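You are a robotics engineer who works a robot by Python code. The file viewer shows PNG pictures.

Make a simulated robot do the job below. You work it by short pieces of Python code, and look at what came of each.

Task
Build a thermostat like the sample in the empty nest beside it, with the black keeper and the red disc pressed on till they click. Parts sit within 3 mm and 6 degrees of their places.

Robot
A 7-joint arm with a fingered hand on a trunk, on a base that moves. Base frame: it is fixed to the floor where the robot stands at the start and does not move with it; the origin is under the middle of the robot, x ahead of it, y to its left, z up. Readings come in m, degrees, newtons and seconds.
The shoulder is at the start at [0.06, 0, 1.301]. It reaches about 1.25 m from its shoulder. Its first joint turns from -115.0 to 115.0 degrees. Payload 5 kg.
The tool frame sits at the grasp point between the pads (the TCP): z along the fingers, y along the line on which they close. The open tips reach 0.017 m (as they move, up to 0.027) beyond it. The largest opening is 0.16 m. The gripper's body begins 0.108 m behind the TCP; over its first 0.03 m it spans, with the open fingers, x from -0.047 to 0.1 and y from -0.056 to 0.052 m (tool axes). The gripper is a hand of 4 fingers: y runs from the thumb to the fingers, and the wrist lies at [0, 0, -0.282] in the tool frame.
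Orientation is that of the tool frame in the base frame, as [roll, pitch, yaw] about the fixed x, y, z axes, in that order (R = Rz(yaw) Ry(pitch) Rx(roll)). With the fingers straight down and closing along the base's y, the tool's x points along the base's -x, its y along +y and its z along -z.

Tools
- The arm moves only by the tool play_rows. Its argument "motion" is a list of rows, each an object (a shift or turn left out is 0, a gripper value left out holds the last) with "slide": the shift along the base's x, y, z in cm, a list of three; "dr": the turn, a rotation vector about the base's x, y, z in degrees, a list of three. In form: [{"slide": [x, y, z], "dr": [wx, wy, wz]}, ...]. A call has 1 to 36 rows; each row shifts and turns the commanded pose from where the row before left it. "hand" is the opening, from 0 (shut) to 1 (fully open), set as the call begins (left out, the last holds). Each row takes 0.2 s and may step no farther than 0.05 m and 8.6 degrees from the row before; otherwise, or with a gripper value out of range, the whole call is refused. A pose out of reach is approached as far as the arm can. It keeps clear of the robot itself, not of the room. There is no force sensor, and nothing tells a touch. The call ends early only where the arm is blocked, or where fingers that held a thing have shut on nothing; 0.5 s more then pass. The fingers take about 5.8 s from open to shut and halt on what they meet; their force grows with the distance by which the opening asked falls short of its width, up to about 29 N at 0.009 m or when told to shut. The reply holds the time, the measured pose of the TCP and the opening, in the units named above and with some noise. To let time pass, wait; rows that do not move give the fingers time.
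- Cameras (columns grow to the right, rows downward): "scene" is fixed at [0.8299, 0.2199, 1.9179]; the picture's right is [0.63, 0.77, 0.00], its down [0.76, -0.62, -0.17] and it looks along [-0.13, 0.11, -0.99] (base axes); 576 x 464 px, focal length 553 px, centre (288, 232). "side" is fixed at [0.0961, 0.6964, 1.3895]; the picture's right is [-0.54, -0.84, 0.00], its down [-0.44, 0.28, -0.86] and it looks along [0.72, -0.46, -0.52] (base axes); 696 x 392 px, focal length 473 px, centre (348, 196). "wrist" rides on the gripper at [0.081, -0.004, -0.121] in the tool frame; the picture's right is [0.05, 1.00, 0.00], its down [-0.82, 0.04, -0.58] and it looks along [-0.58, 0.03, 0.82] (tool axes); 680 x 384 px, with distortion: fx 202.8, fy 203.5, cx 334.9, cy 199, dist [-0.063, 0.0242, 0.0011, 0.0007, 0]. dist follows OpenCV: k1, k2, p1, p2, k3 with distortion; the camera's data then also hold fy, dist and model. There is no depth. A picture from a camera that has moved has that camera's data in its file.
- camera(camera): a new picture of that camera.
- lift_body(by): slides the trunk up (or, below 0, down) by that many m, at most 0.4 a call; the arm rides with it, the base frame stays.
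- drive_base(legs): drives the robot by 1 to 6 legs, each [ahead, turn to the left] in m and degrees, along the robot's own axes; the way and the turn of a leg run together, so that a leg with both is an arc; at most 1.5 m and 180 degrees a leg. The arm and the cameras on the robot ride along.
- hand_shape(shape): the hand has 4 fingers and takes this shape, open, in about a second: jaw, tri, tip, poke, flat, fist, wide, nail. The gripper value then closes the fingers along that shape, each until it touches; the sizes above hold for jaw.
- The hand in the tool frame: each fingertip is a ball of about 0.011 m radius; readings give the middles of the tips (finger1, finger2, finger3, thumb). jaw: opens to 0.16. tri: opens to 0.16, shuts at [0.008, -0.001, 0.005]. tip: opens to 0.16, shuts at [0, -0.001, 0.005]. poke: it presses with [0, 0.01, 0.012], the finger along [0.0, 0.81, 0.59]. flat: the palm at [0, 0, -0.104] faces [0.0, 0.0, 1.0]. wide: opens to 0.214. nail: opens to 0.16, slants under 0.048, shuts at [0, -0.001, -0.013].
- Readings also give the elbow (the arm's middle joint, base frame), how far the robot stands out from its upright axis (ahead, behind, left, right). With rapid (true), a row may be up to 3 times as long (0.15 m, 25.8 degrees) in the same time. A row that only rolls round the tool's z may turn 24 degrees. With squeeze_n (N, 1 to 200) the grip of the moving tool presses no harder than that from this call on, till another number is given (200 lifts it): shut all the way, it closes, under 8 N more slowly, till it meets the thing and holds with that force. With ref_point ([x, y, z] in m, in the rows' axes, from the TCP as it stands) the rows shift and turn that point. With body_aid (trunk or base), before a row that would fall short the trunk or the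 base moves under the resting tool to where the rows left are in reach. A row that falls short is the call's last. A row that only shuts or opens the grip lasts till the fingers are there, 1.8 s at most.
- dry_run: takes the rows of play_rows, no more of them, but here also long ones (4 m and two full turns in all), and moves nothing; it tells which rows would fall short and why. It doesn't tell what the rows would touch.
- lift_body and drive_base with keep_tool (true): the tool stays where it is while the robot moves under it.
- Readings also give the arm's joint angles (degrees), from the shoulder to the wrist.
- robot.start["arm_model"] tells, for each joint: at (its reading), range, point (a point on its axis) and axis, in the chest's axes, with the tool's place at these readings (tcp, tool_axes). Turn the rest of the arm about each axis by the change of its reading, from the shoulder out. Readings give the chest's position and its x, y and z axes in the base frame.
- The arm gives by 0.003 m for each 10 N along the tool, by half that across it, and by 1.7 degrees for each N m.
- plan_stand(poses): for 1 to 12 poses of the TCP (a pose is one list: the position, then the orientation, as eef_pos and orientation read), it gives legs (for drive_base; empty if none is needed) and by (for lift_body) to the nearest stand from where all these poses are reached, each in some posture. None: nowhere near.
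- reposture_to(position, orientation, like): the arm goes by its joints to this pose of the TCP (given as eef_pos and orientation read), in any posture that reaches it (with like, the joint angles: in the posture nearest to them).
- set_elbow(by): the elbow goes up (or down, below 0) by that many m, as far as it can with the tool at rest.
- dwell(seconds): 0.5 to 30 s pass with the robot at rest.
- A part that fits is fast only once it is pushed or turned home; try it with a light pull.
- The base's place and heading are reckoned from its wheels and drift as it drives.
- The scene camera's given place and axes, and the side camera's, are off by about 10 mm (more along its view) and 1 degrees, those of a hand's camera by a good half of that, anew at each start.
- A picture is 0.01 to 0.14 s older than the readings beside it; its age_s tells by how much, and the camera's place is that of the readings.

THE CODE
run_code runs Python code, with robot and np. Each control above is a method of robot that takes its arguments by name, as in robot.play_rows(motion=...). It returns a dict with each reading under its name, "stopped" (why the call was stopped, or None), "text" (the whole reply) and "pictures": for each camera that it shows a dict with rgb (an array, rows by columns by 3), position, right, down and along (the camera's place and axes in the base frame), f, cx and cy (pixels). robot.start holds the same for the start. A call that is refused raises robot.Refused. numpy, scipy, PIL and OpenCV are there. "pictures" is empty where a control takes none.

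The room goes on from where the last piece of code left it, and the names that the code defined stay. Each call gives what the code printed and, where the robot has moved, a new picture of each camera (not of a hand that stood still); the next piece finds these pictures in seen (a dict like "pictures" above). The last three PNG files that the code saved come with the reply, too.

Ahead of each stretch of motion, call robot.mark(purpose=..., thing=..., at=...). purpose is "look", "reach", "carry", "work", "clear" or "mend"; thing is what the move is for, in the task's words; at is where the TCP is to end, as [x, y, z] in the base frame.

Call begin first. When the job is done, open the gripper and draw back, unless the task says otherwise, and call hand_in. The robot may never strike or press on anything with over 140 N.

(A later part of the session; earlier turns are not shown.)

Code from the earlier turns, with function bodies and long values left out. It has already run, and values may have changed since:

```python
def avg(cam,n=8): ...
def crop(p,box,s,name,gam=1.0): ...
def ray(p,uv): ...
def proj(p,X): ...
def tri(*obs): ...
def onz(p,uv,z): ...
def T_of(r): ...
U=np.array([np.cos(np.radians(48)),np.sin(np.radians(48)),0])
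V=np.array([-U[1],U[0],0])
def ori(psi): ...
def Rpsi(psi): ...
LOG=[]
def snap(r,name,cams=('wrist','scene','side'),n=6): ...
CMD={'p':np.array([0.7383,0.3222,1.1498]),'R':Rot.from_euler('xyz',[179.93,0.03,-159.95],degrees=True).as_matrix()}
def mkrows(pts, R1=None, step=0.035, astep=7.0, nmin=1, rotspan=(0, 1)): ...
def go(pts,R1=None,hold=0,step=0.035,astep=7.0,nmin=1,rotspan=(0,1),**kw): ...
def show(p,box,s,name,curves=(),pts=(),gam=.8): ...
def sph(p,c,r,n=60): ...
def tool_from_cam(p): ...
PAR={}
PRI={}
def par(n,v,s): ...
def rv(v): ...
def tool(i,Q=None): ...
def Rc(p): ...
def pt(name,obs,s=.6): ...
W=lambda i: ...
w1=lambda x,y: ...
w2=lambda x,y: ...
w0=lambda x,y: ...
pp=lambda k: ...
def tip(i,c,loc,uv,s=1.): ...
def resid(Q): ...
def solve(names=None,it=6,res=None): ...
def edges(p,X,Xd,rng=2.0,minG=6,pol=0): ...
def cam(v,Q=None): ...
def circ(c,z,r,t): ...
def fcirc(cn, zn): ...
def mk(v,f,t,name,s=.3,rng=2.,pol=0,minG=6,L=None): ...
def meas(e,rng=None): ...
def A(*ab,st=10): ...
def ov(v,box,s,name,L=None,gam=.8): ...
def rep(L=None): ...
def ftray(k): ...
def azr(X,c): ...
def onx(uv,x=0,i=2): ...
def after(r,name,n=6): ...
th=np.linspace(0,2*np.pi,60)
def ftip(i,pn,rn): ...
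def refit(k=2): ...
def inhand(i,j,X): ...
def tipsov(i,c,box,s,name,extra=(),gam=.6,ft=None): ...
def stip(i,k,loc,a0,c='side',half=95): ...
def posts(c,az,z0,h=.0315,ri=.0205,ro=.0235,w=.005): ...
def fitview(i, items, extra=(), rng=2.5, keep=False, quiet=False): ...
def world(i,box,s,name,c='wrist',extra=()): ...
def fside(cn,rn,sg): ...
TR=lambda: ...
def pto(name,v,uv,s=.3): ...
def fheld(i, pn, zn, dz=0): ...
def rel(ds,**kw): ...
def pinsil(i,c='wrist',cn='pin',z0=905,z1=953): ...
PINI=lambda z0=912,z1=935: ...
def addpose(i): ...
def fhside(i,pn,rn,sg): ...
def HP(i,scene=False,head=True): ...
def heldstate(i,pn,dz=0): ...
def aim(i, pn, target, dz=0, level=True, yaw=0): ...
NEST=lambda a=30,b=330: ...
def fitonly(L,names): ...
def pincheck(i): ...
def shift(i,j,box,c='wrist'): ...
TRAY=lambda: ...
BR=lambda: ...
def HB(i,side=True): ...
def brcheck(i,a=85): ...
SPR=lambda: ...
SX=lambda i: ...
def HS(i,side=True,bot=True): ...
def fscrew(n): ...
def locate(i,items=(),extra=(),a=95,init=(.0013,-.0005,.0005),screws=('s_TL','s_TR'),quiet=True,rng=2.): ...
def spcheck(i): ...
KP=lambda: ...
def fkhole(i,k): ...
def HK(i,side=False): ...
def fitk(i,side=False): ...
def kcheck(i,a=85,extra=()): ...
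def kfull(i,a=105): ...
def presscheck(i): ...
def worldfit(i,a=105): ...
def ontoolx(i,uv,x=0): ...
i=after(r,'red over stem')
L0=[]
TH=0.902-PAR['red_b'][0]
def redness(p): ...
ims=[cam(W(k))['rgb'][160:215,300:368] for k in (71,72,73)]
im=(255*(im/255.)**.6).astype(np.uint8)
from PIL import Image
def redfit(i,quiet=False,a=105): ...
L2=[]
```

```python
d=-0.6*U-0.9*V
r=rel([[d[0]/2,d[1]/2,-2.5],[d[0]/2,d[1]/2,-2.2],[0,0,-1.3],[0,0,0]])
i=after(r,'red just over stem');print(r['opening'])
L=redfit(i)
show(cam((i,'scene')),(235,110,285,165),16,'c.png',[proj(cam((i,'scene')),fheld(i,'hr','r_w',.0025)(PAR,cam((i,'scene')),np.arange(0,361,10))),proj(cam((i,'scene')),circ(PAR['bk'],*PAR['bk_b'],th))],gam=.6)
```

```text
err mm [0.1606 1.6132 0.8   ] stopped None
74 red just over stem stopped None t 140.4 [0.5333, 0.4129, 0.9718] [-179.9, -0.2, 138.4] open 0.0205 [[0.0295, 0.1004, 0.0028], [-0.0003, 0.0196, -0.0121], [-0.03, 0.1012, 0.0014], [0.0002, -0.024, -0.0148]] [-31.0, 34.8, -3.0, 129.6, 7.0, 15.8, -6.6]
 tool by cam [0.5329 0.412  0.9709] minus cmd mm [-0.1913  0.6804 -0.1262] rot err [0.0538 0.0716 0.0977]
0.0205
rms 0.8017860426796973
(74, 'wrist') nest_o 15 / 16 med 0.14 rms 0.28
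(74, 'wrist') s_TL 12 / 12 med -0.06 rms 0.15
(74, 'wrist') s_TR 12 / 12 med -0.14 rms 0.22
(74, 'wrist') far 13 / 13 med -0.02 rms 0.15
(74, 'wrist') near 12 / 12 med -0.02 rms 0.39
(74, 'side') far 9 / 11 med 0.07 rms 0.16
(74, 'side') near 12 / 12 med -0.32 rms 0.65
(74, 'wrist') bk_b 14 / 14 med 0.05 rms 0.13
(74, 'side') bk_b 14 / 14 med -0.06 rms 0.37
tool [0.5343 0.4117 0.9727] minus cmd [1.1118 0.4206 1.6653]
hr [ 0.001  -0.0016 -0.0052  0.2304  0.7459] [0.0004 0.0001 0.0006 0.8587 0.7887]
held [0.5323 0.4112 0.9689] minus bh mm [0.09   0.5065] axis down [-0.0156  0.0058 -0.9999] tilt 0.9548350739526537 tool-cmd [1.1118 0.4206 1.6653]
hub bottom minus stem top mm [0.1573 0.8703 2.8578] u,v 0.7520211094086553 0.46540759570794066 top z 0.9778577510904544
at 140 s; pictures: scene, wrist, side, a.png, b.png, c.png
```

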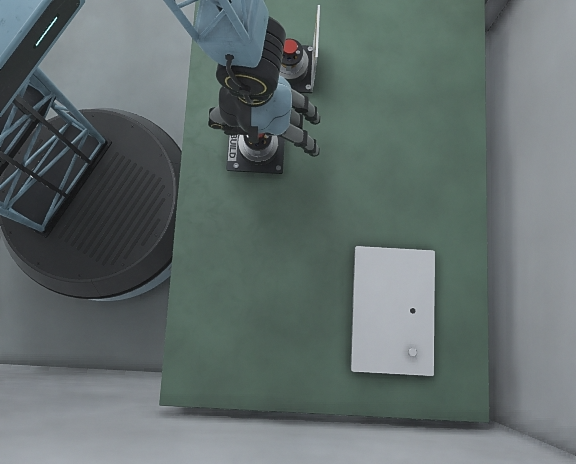

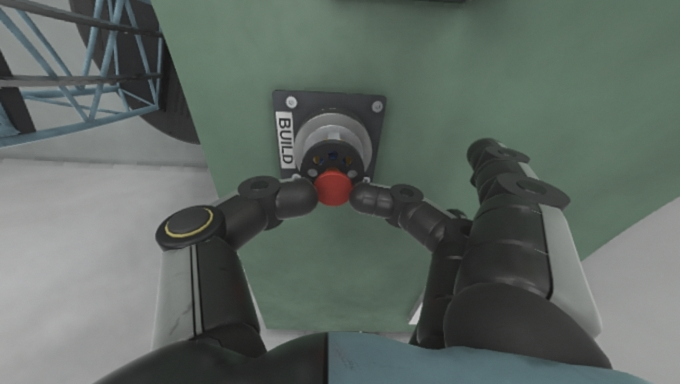

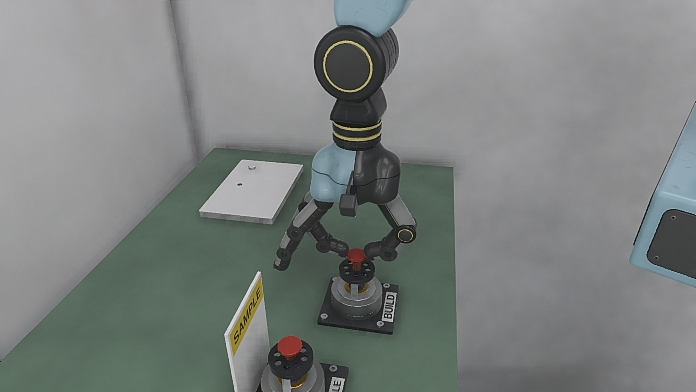

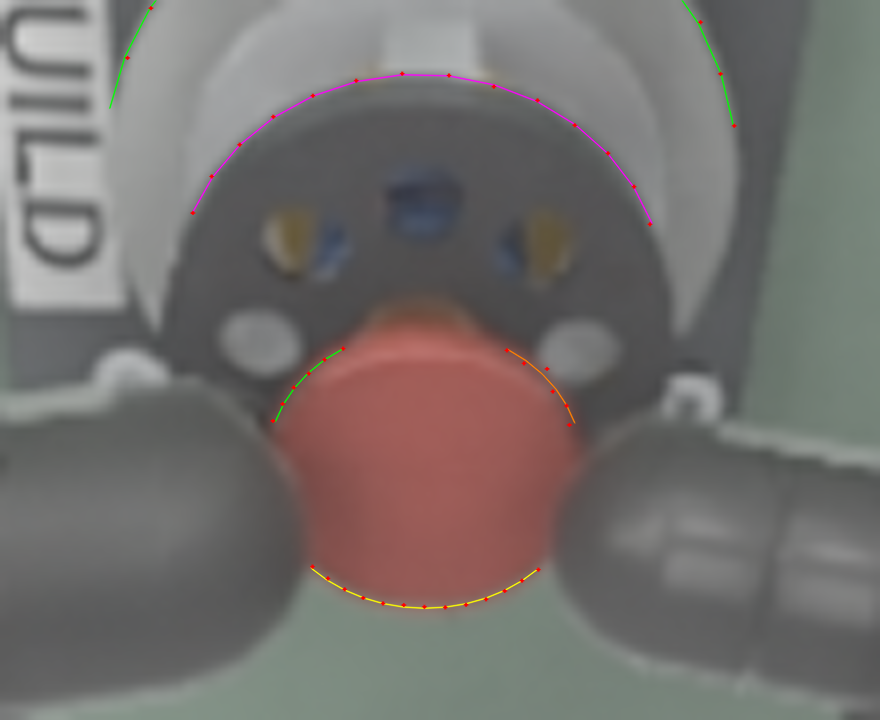

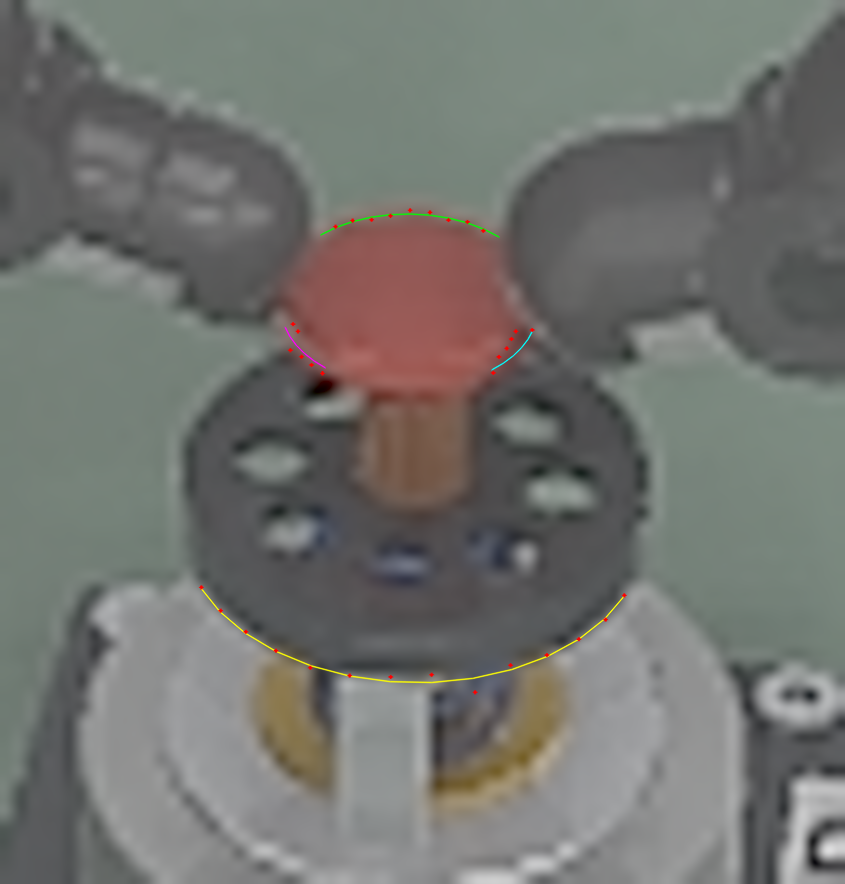

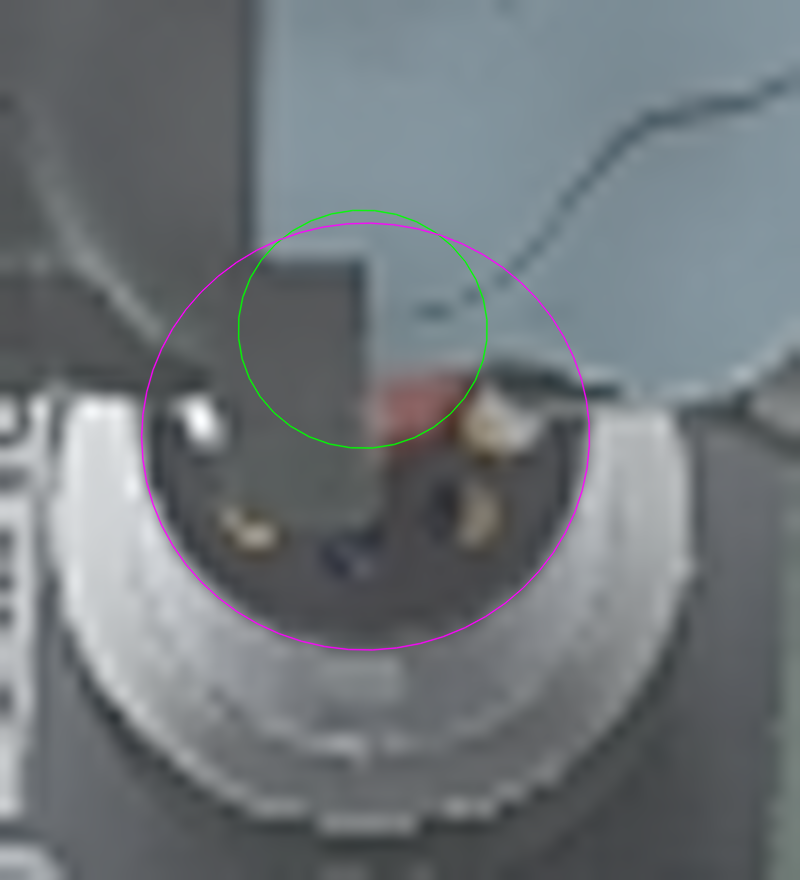

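```python
d=-0.75*U-0.2*V
r=rel([[d[0],d[1],-1.0],[0,0,-1.0],[0,0,-1.2],[0,0,-1.2],[0,0,-1.2]])
i=after(r,'red on stem');print(r['opening'])
L=redfit(i)
```

```text
err mm [0.4138 0.4044 0.2   ] stopped None
75 red on stem stopped None t 141.8 [0.5332, 0.411, 0.9656] [-179.9, -0.2, 138.4] open 0.0199 [[0.0295, 0.1004, 0.0028], [0.0001, 0.0184, -0.0121], [-0.03, 0.1001, 0.002], [0.0002, -0.024, -0.0148]] [-30.8, 35.4, -2.8, 129.7, 7.1, 15.0, -6.8]
 tool by cam [0.5334 0.4109 0.9653] minus cmd mm [ 0.5922  0.2755 -0.1278] rot err [-0.033   0.0522  0.0856]
0.0199
rms 0.7856626898076206
(75, 'wrist') nest_o 15 / 16 med 0.09 rms 0.21
(75, 'wrist') s_TL 12 / 12 med -0.05 rms 0.14
(75, 'wrist') s_TR 12 / 12 med -0.03 rms 0.23
(75, 'wrist') far 13 / 13 med -0.03 rms 0.10
(75, 'wrist') near 10 / 12 med -0.08 rms 0.49
(75, 'side') far 10 / 11 med 0.01 rms 0.12
(75, 'side') near 11 / 12 med 0.02 rms 0.62
(75, 'wrist') bk_b 14 / 14 med 0.08 rms 0.28
(75, 'side') bk_b 14 / 14 med -0.06 rms 0.32
tool [0.5338 0.4102 0.9665] minus cmd [ 1.0556 -0.4169  1.1441]
hr [ 0.0007 -0.0017 -0.0045 -0.4552 -0.1592] [0.0004 0.0001 0.0006 0.8653 0.8136]
held [0.5323 0.4094 0.962 ] minus bh mm [ 0.0107 -1.3164] axis down [ 0.0049  0.0035 -1.    ] tilt 0.3473876171666545 tool-cmd [ 1.0556 -0.4169  1.1441]
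hub bottom minus stem top mm [ 0.078  -0.9526 -3.9862] u,v -0.6556925228607104 -0.6953866572537144 top z 0.9710137881386158
at 142 s; pictures: scene, wrist, side, a.png, b.png
```

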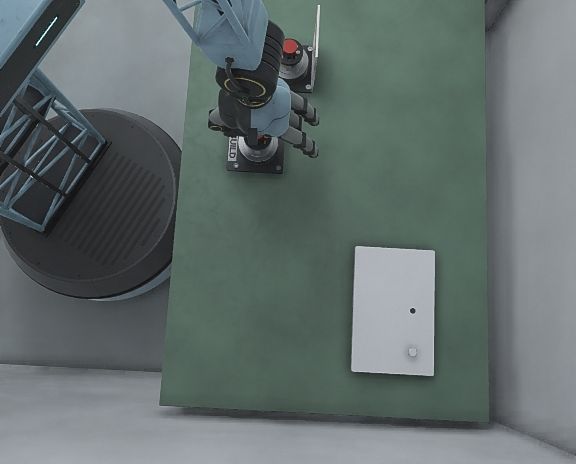

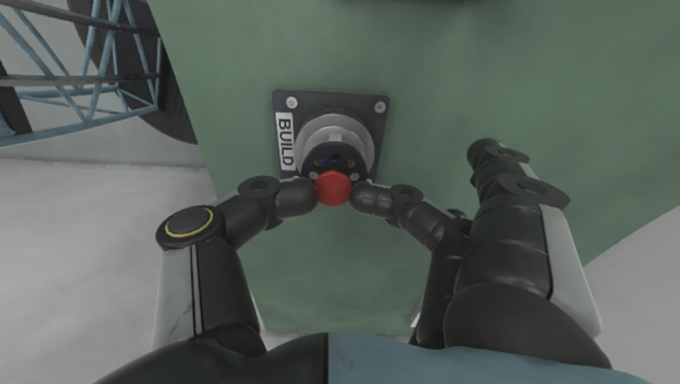

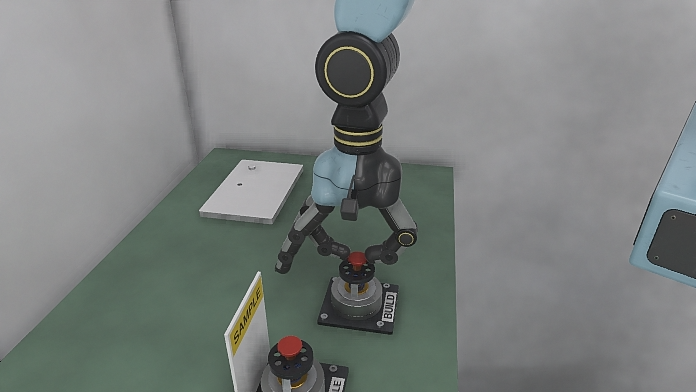

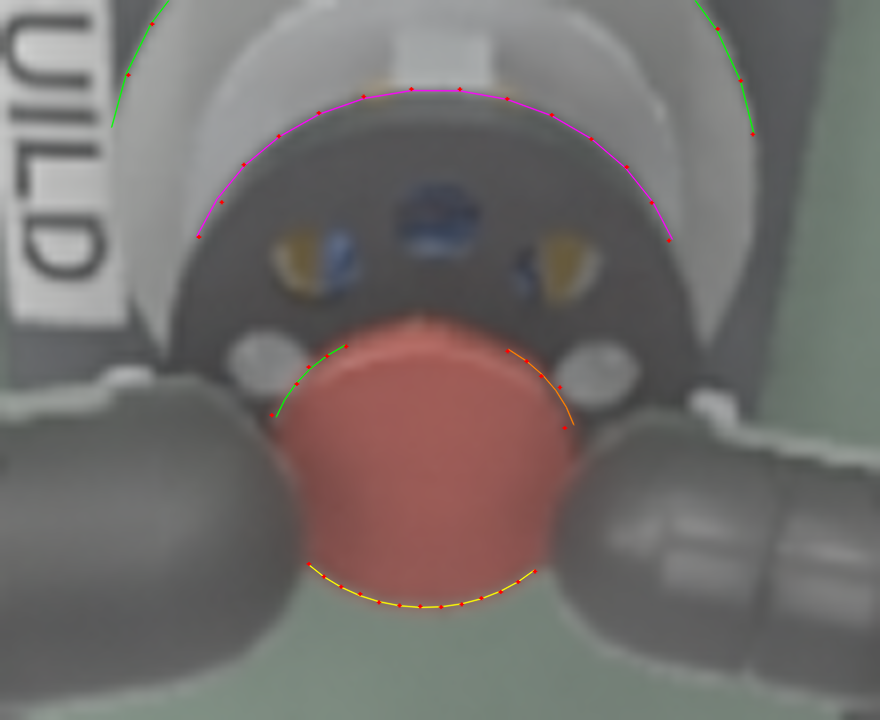

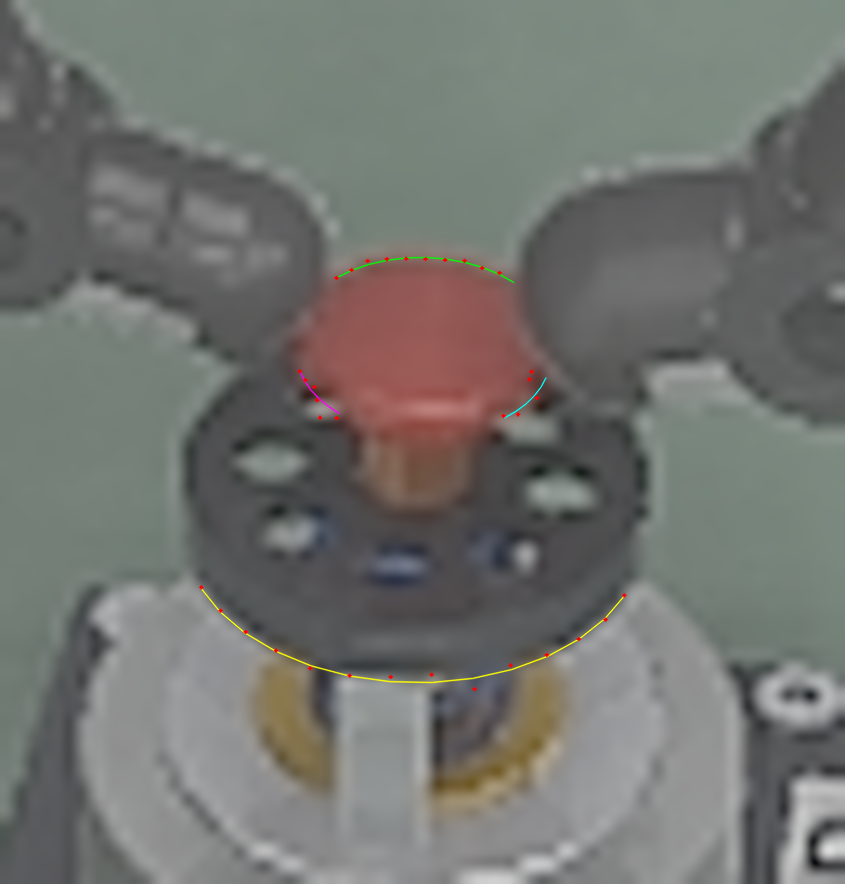

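```python
robot.mark(purpose='work',thing='red disc: press on till it clicks',at=[0.5330,0.4110,0.9600])
d=0.35*U+0.35*V
r=rel([[d[0],d[1],-1.0],[0,0,-1.0],[0,0,-1.2],[0,0,-1.2],[0,0,-1.2]],squeeze_n=8)
i=after(r,'red press 1');print(r['opening'])
L=redfit(i);print('force about',((tool(i)[0]-CMD['p'])[2]*1000-1)/.3)
```

```text
err mm [-0.8603  0.1101  5.    ] stopped None
76 red press 1 stopped None t 143.2 [0.5319, 0.4112, 0.9648] [-179.9, -0.2, 138.4] open 0.0203 [[0.0307, 0.1015, 0.0009], [0.0001, 0.0184, -0.0121], [-0.0298, 0.1011, 0.0019], [0.0002, -0.024, -0.0148]] [-30.7, 35.8, -2.8, 129.6, 7.1, 14.9, -6.8]
 tool by cam [0.5324 0.4111 0.9645] minus cmd mm [-0.393   0.0343  4.6598] rot err [0.1156 0.0344 0.031 ]
0.0203
rms 0.8361153756766165
(76, 'wrist') nest_o 14 / 16 med 0.05 rms 0.25
(76, 'wrist') s_TL 12 / 12 med -0.03 rms 0.13
(76, 'wrist') s_TR 12 / 12 med -0.04 rms 0.27
(76, 'wrist') far 13 / 13 med 0.00 rms 0.33
(76, 'wrist') near 12 / 12 med -0.01 rms 0.40
(76, 'side') far 11 / 11 med -0.03 rms 0.41
(76, 'side') near 8 / 12 med 0.09 rms 0.48
(76, 'wrist') bk_b 14 / 14 med 0.08 rms 0.35
(76, 'side') bk_b 14 / 14 med -0.07 rms 0.35
tool [0.5343 0.4104 0.9642] minus cmd [ 1.5756 -0.6797  4.3679]
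hr [ 0.0009 -0.0015 -0.0053  0.3617 -0.6813] [0.0004 0.0001 0.0006 0.9001 0.8222]
held [0.5327 0.4098 0.9604] minus bh mm [ 0.4385 -0.869 ] axis down [ 0.0018 -0.0113 -0.9999] tilt 0.6550754639122285 tool-cmd [ 1.5756 -0.6797  4.3679]
hub bottom minus stem top mm [ 0.5058 -0.5052 -5.5752] u,v -0.03693486084538636 -0.7139231444147913 top z 0.9694247672721394
force about 11.226489887697184
at 143 s; pictures: scene, wrist, side, a.png, b.png
```

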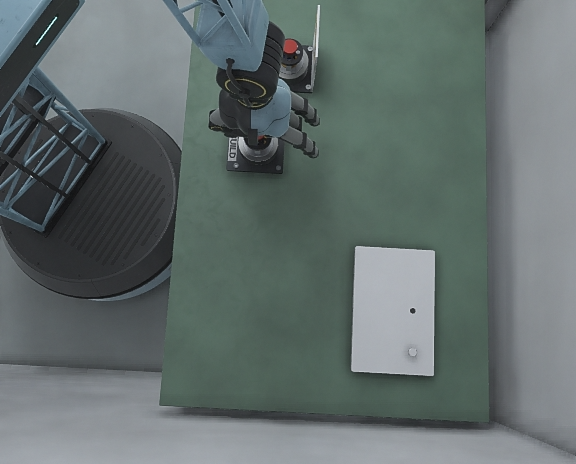

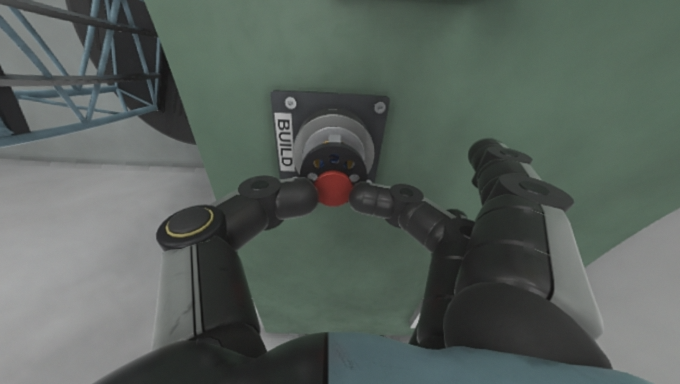

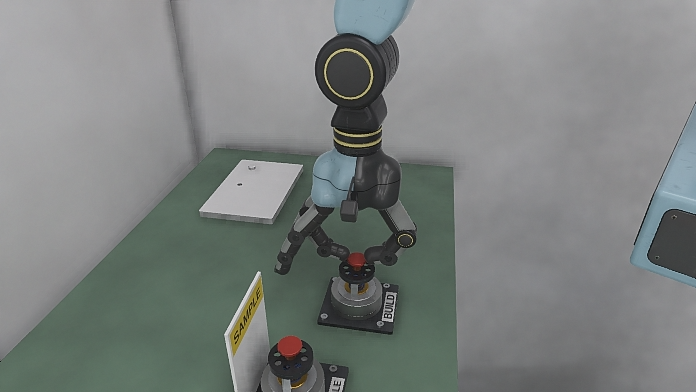

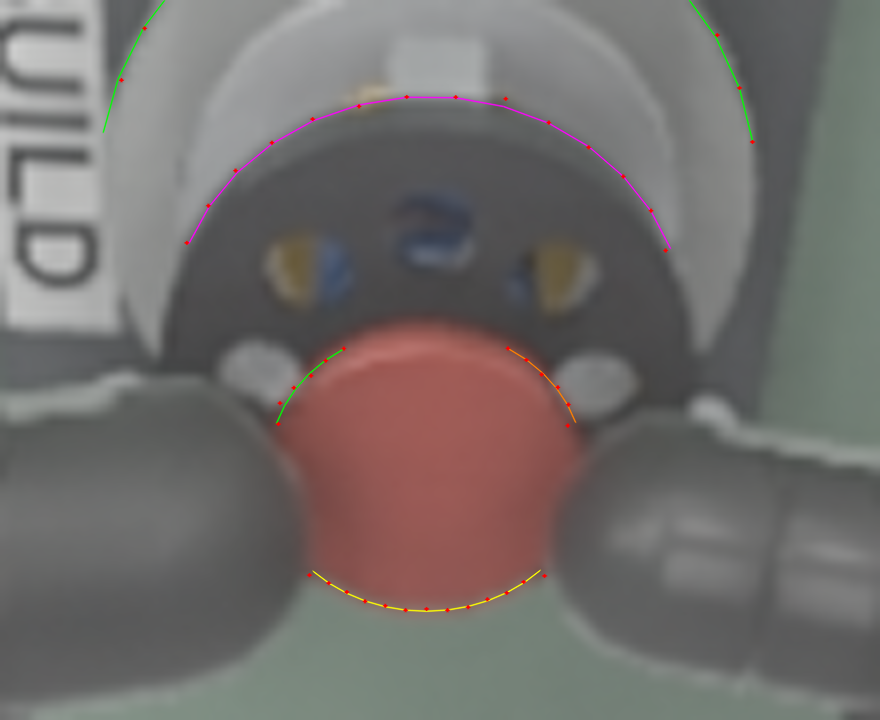

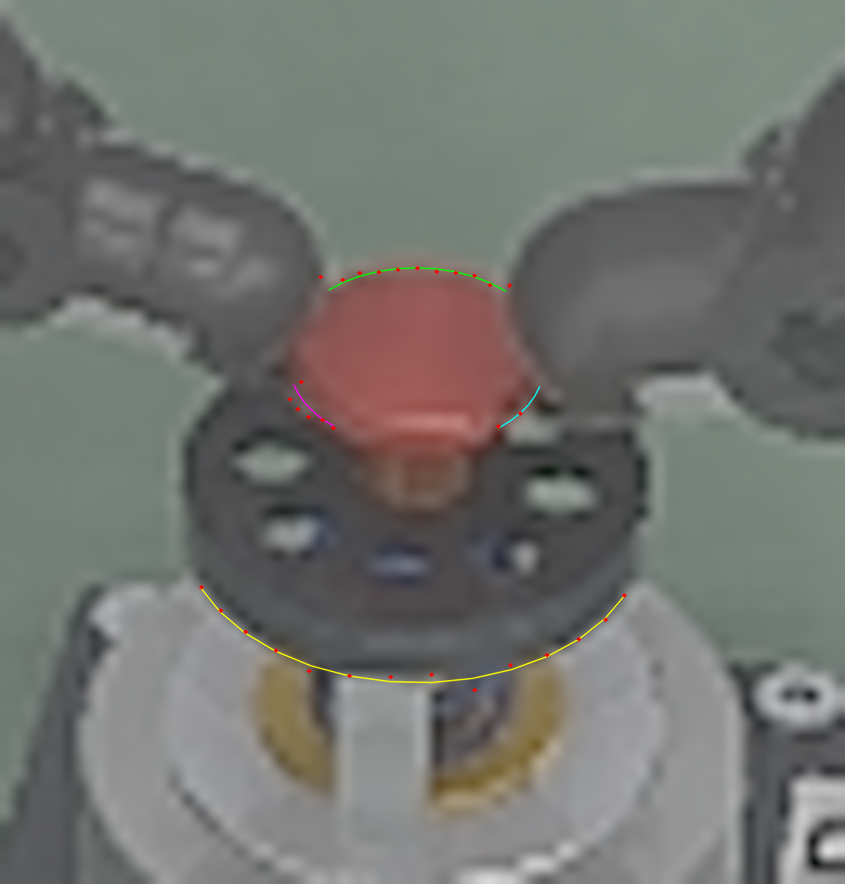

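```python
r=rel([[0,0,-1.0],[0,0,-1.0],[0,0,-1.0]])
i=after(r,'red press 2');print(r['opening'])
L=redfit(i,quiet=True);print('force about',((tool(i)[0]-CMD['p'])[2]*1000-1)/.3)
```

```text
err mm [ 0.4397 -0.4899  6.1   ] stopped None
77 red press 2 stopped None t 144.2 [0.5332, 0.4106, 0.9629] [-179.9, -0.2, 138.4] open 0.0214 [[0.0303, 0.1072, -0.0017], [0.0, 0.0201, -0.0125], [-0.0301, 0.1069, -0.002], [-0.0003, -0.0226, -0.0135]] [-30.6, 35.9, -2.7, 129.5, 7.0, 14.8, -6.8]
 tool by cam [0.5328 0.4102 0.9623] minus cmd mm [ 0.0327 -0.9184  5.5276] rot err [-0.0443  0.1021  0.1077]
0.0214
rms 0.8743341760628109
tool [0.5344 0.4103 0.9637] minus cmd [ 1.6106 -0.8319  6.9124]
hr [ 0.0008 -0.0013 -0.0057 -0.2386 -0.6527] [0.0004 0.0001 0.0006 0.8912 0.8194]
held [0.533  0.4098 0.9604] minus bh mm [ 0.7618 -0.8576] axis down [ 0.0079 -0.0045 -1.    ] tilt 0.5213058674156086 tool-cmd [ 1.6106 -0.8319  6.9124]
hub bottom minus stem top mm [ 0.8292 -0.4937 -5.6215] u,v 0.18791665869259686 -0.946586659820389 top z 0.9693785099541747
force about 19.707865984593216
at 144 s; pictures: scene, wrist, side, a.png, b.png
```

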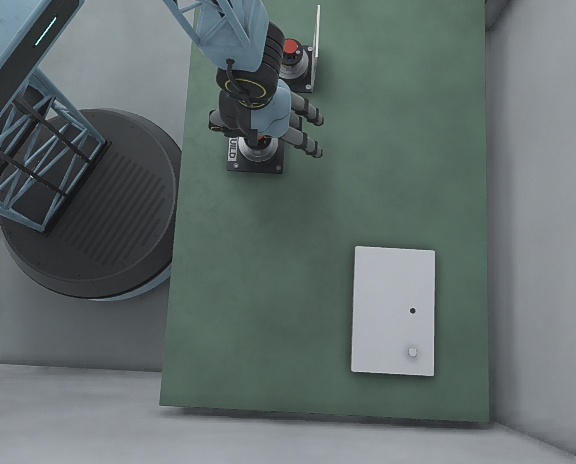

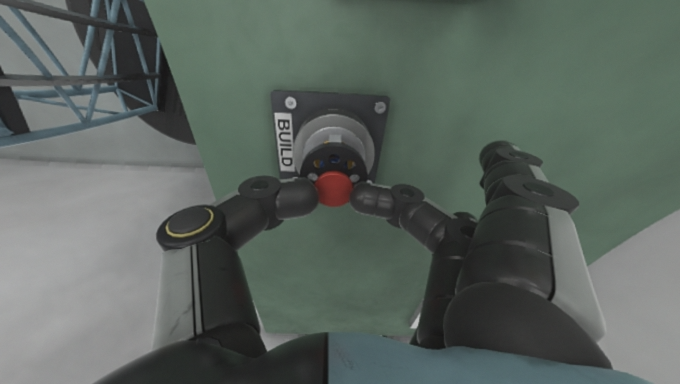

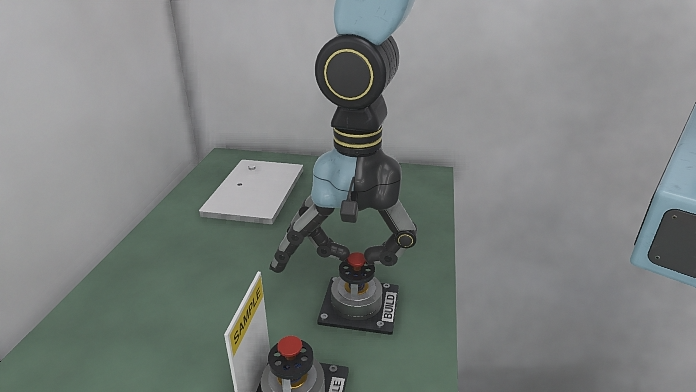

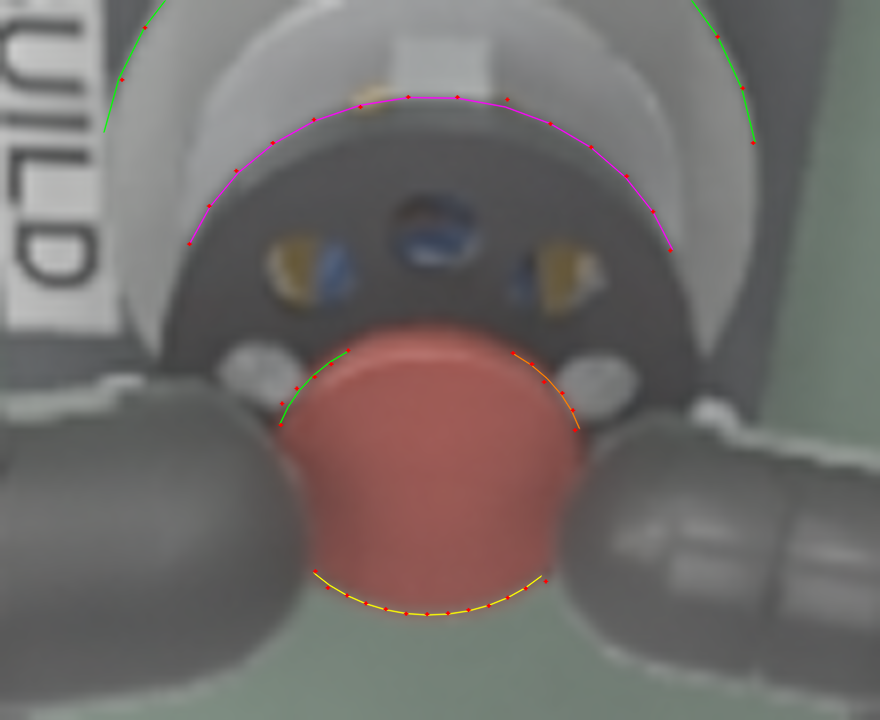

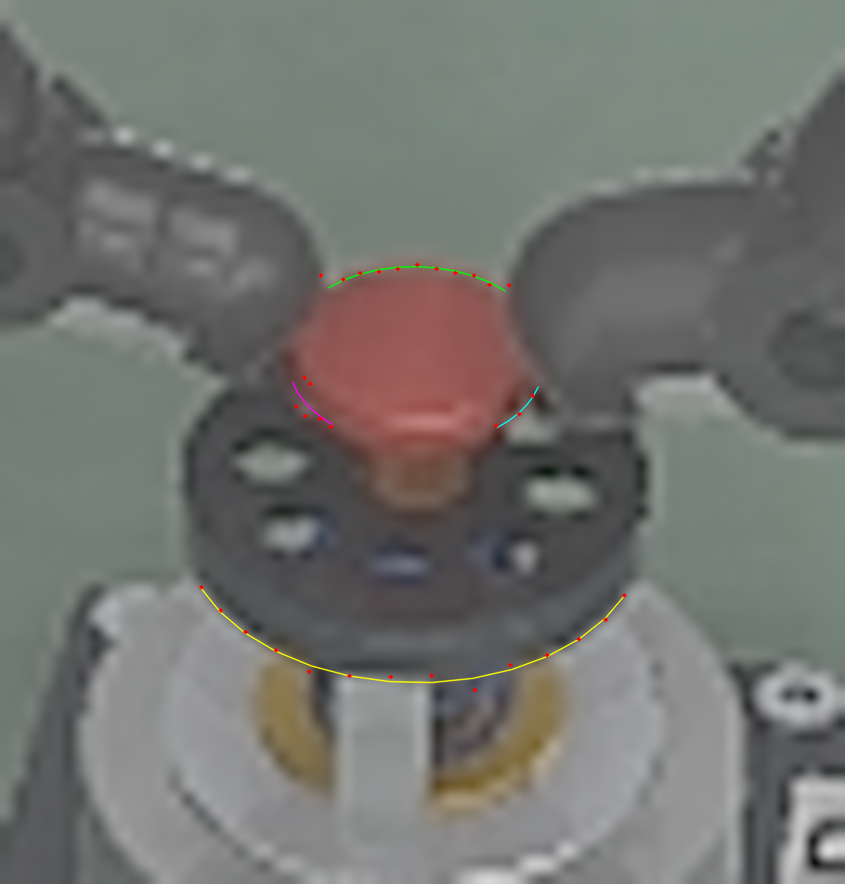

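```python
robot.mark(purpose='work',thing='red disc: light pull to check the click',at=[0.5328,0.4111,0.9680])
r=rel([[0,0,2],[0,0,2],[0,0,1.5],[0,0,1.2],[0,0,1.],[0,0,1.],[0,0,1.],[0,0,.8],[0,0,.7]])
i=after(r,'red pulled');print(r['opening'])
L=locate(i,[],[],a=105,init=None)
def strip(ks,c,box,s,name,gam=.6):
    ims=[cam((k,c))['rgb'][box[1]:box[3],box[0]:box[2]] for k in ks]
    im=np.concatenate(ims,1);im=(255*(np.clip(im,0,255)/255.)**gam).astype(np.uint8)
    Image.fromarray(im).resize((im.shape[1]*s,im.shape[0]*s),Image.BICUBIC).save(name)
strip((77,i),'side',(325,238,390,318),11,'a.png');strip((77,i),'wrist',(285,105,385,215),7,'b.png')
```

```text
err mm [-0.1603  1.5101  0.5   ] stopped None
78 red pulled stopped None t 146.5 [0.5326, 0.4126, 0.9685] [180.0, -0.2, 138.4] open 0.0186 [[0.0303, 0.0961, 0.0044], [0.0002, 0.0194, -0.0123], [-0.0297, 0.0951, 0.0038], [-0.0004, -0.0245, -0.0134]] [-30.9, 35.2, -2.9, 129.7, 7.0, 15.3, -6.6]
 tool by cam [0.5323 0.4124 0.9675] minus cmd mm [-0.4946  1.289  -0.4799] rot err [0.0476 0.0344 0.0291]
0.0186
rms 0.473274847859823
tool [0.5341 0.4111 0.9685] minus cmd [ 1.3388 -0.0301  0.4672]
at 147 s; pictures: scene, wrist, side, a.png, b.png
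```

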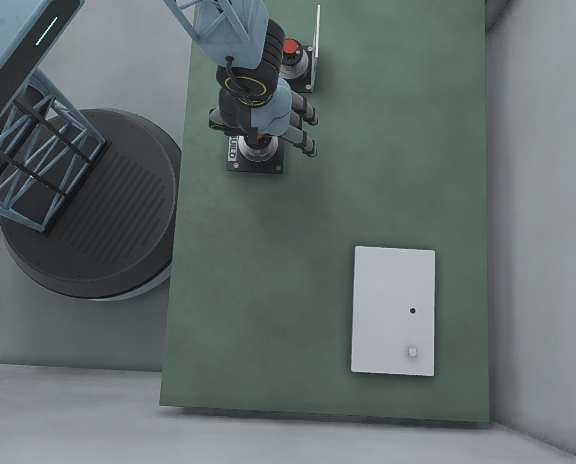

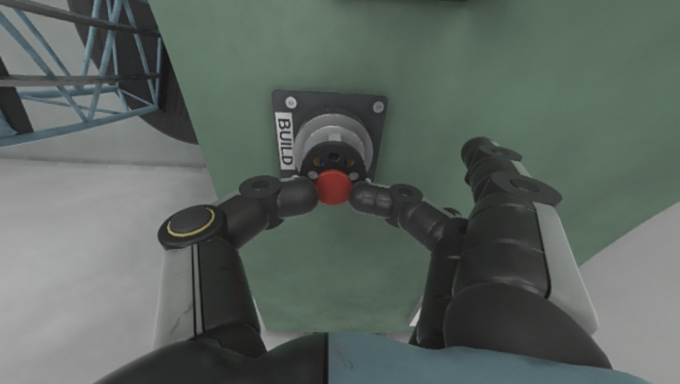

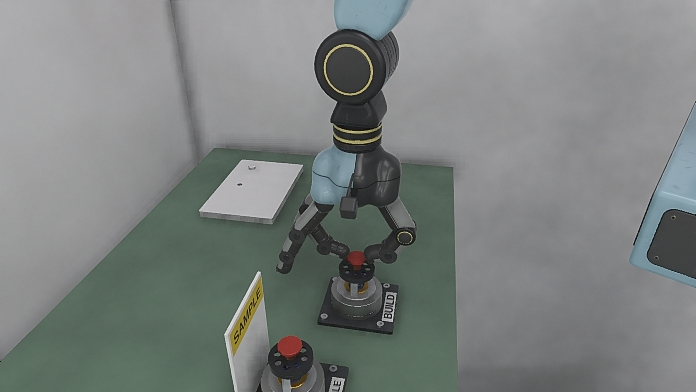

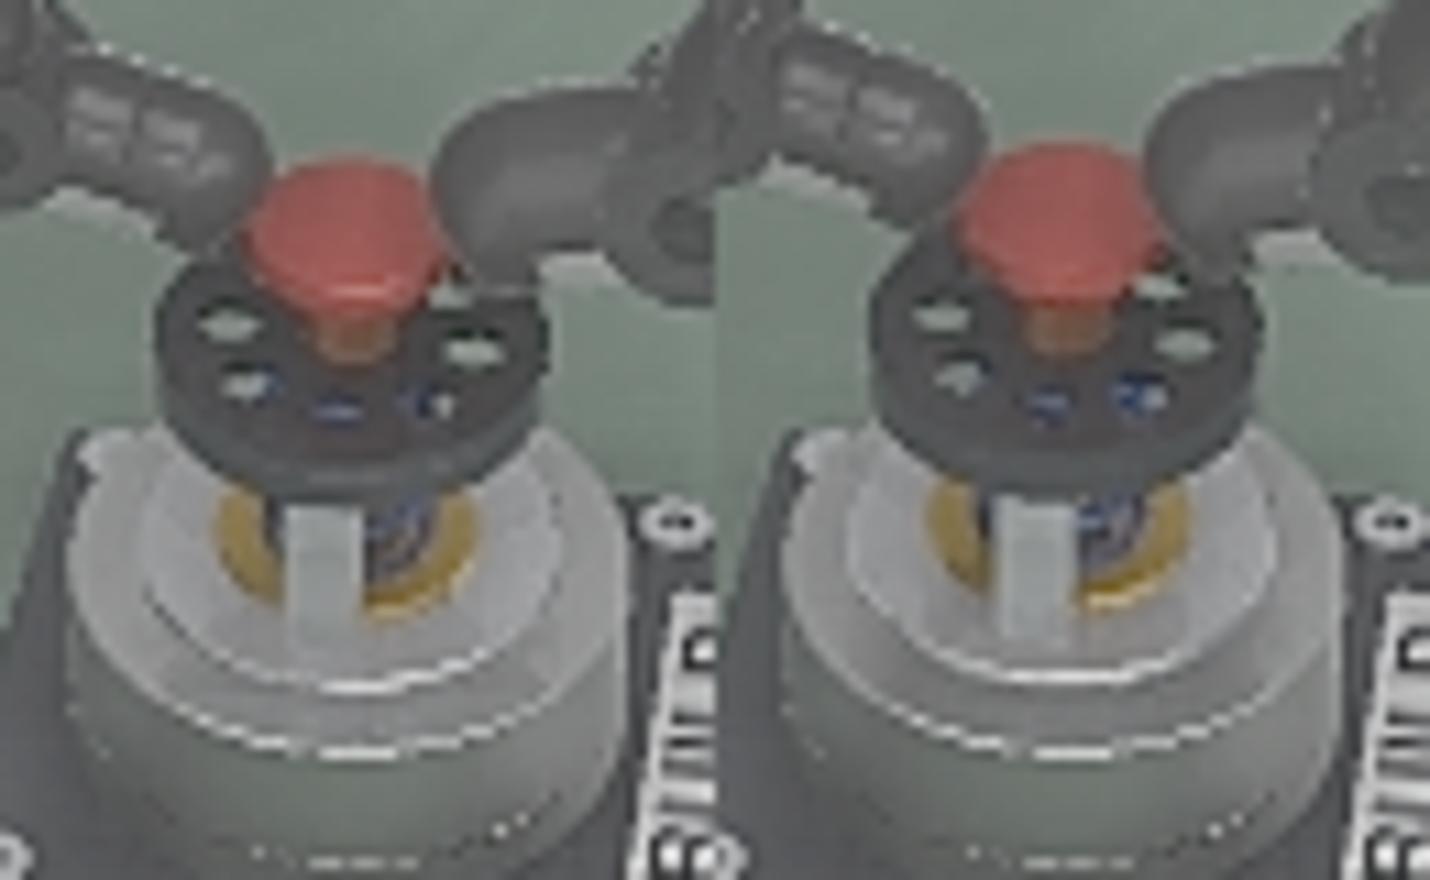

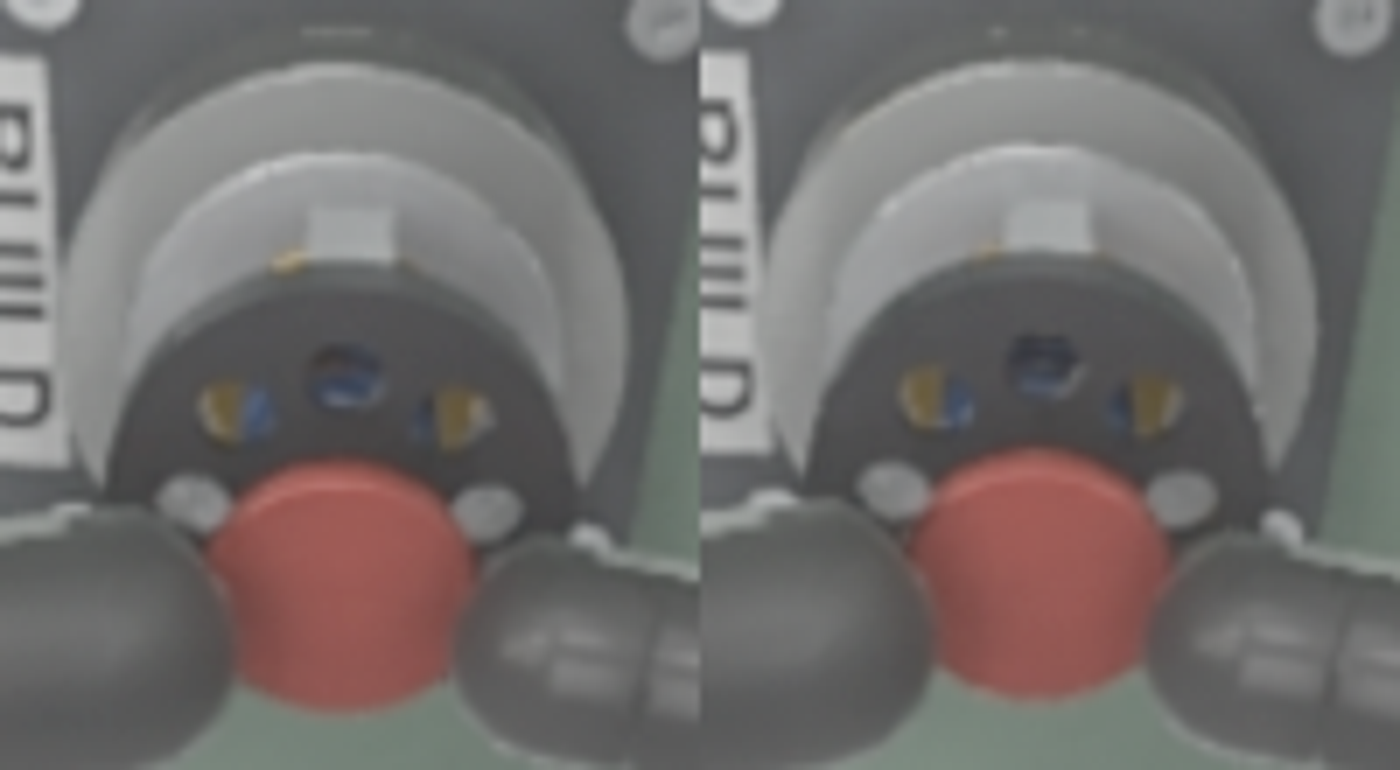

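```python
bk0=PAR['bk'].copy()
PAR['bk_t'][0]=0.954;PAR['bk_b'][0]=0.9456
_=worldfit(i)
L=redfit(i,quiet=True)
for nm,box in (('keeper',(338,268,376,284)),('flange front',(338,296,376,304)),('nest',(330,305,385,322))):
    try: print(nm,shift(77,i,box))
    except Exception as e: print(nm,'fail')
```

```text
rms 0.8950567193727295
tool [0.534  0.4111 0.9688] minus cmd [ 1.2755 -0.0311  0.8182]
bk [0.5324 0.4103] [0.0002 0.0002]
bk_t [0.9555 0.0259] [0.0004 0.0001]
bk_b [0.9455 0.0258] [0.0004 0.0001]
rms 0.8395735522527132
tool [0.534  0.4111 0.9691] minus cmd [ 1.1995 -0.0365  1.06  ]
hr [ 0.0018 -0.0018 -0.0053 -1.3575  2.431 ] [0.0004 0.0001 0.0006 0.8355 0.7893]
held [0.5312 0.4113 0.9654] minus bh mm [-1.0144  0.6602] axis down [-0.0169  0.0477 -0.9987] tilt 2.898154186539624 tool-cmd [ 1.1995 -0.0365  1.06  ]
hub bottom minus stem top mm [-0.9471  1.024  -0.6367] u,v 0.12730903878198388 1.3890186556453787 top z 0.9743632631079517
keeper (array([-1.1179, -2.5203]), 0.948)
flange front (array([-0.3371, -2.5725]), 0.932)
nest (array([-0.7618, -2.36  ]), 0.977)
at 147 s; pictures: a.png, b.png
```

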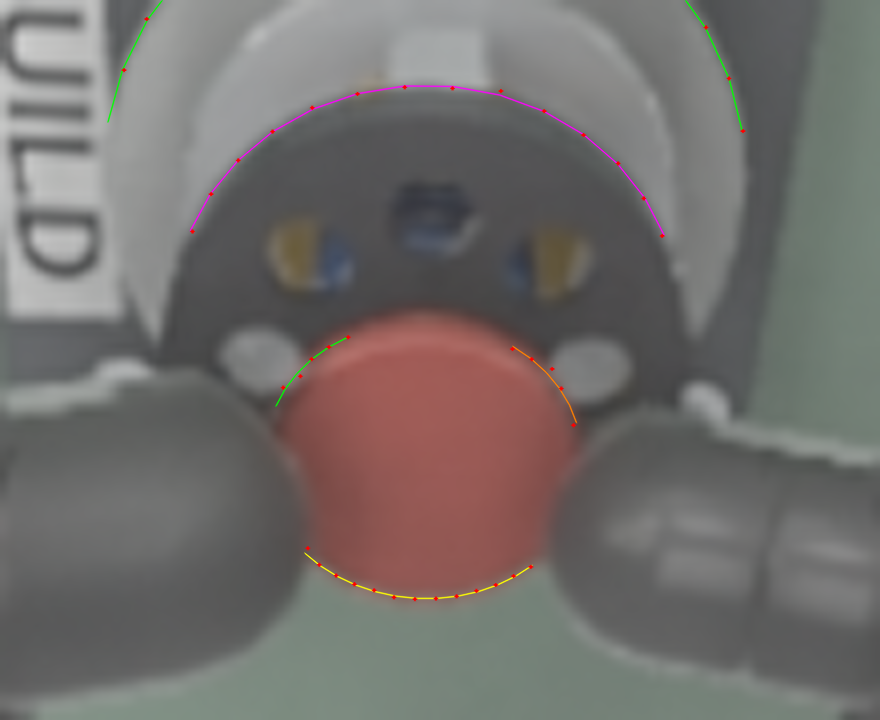

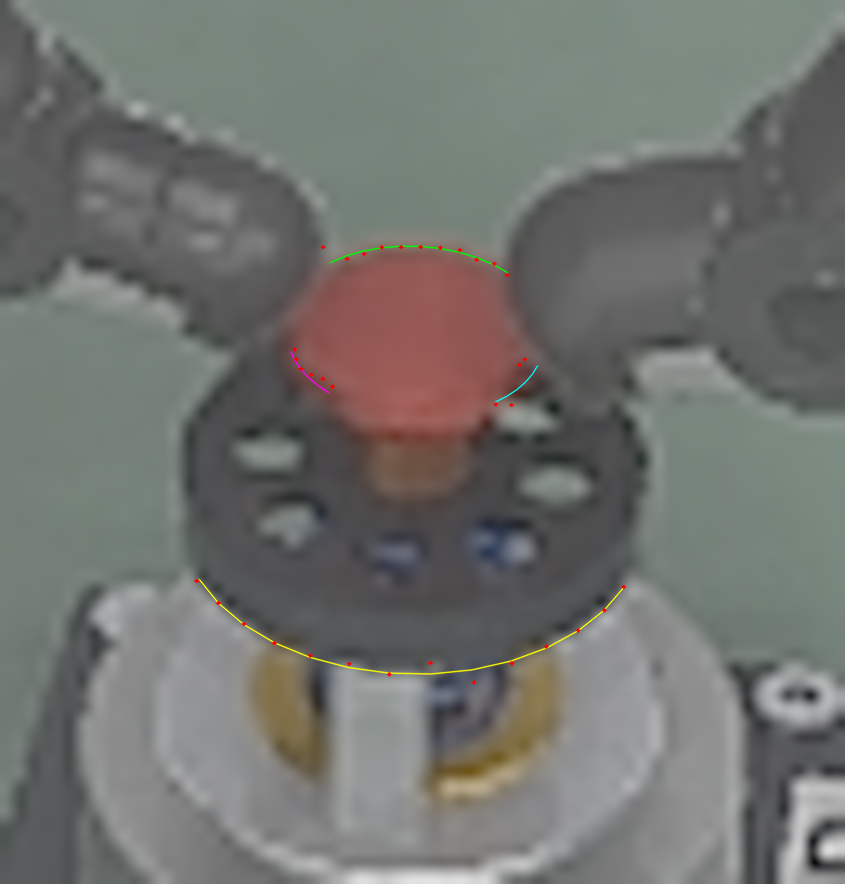

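```python
for nm,box in (('disc top edge',(352,249,362,257)),('keeper holes',(340,268,374,280)),('valve',(359,289,371,297)),('flange front',(342,297,372,303)),('nest',(330,305,385,322))):
    try: print(nm,shift(77,i,box,'side'))
    except Exception as e: print(nm,'fail')
a=LOG[77]['side']['f32'];b=LOG[i]['side']['f32'];b=b*(a[330:380,380:440].mean()/b[330:380,380:440].mean())
d=np.clip(128+4*(b-a),0,255).astype(np.uint8)[238:325,320:395]
Image.fromarray(d).resize((750,870),Image.BICUBIC).save('a.png')
```

```text
disc top edge (array([-0.0739, -1.5289]), 0.955)
keeper holes (array([-0.2776, -0.6994]), 0.927)
valve (array([ 0.8115, -1.4129]), 0.893)
flange front fail
nest (array([-0.0229,  0.0416]), 0.998)
at 147 s; pictures: a.png
```

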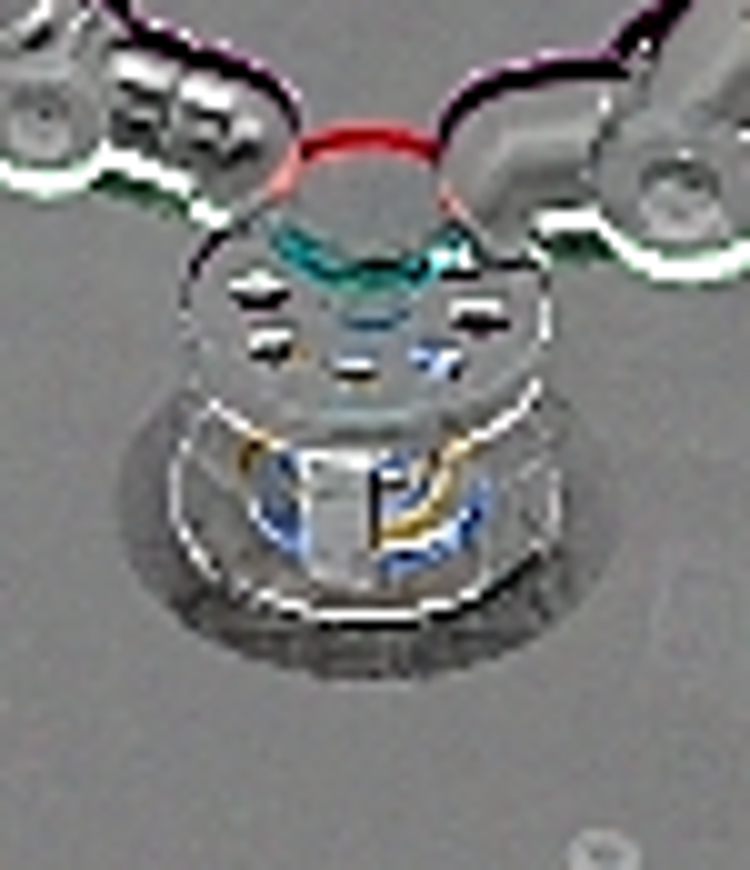

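```python
robot.mark(purpose='carry',thing='thermostat back into its nest after the pull check',at=[0.5326,0.4112,0.9640])
r=rel([[-.1,.05,-1.4],[-.1,.05,-1.4],[0,0,-1.2]])
i=after(r,'reseated');print(r['opening'])
PAR['bk_t'][0]=0.9522;PAR['bk_b'][0]=0.9439
_=worldfit(i)
for nm,box in (('disc top edge',(352,249,362,257)),('keeper holes',(340,268,374,280)),('valve',(359,289,371,297)),('nest',(330,305,385,322))):
    try: print(nm,shift(77,i,box,'side'))
    except Exception as e: print(nm,'fail')
strip((77,i),'side',(325,238,390,318),11,'a.png')
```

```text
err mm [-0.5603  1.5101  1.4   ] stopped None
79 reseated stopped None t 147.4 [0.532, 0.4127, 0.9654] [-179.9, -0.2, 138.4] open 0.0184 [[0.0298, 0.0952, 0.004], [0.0002, 0.0194, -0.0123], [-0.0298, 0.0945, 0.0038], [-0.0004, -0.0245, -0.0134]] [-30.9, 35.6, -2.8, 129.6, 7.0, 15.0, -6.6]
 tool by cam [0.5326 0.4116 0.9665] minus cmd mm [0.0317 0.3692 2.4804] rot err [-0.014   0.1207  0.0383]
0.0184
rms 0.6673825470724977
tool [0.5338 0.4115 0.9658] minus cmd [1.2193 0.3422 1.7857]
bk [0.5318 0.4106] [0.0002 0.0002]
bk_t [0.9529 0.0259] [0.0004 0.0001]
bk_b [0.9438 0.0258] [0.0004 0.0001]
disc top edge (array([-0.0427,  0.4445]), 0.962)
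keeper holes (array([-0.2271,  0.4531]), 0.906)
valve (array([ 1.0956, -0.1204]), 0.874)
nest (array([ 0.0168, -0.0195]), 0.999)
at 147 s; pictures: scene, wrist, side, a.png
```

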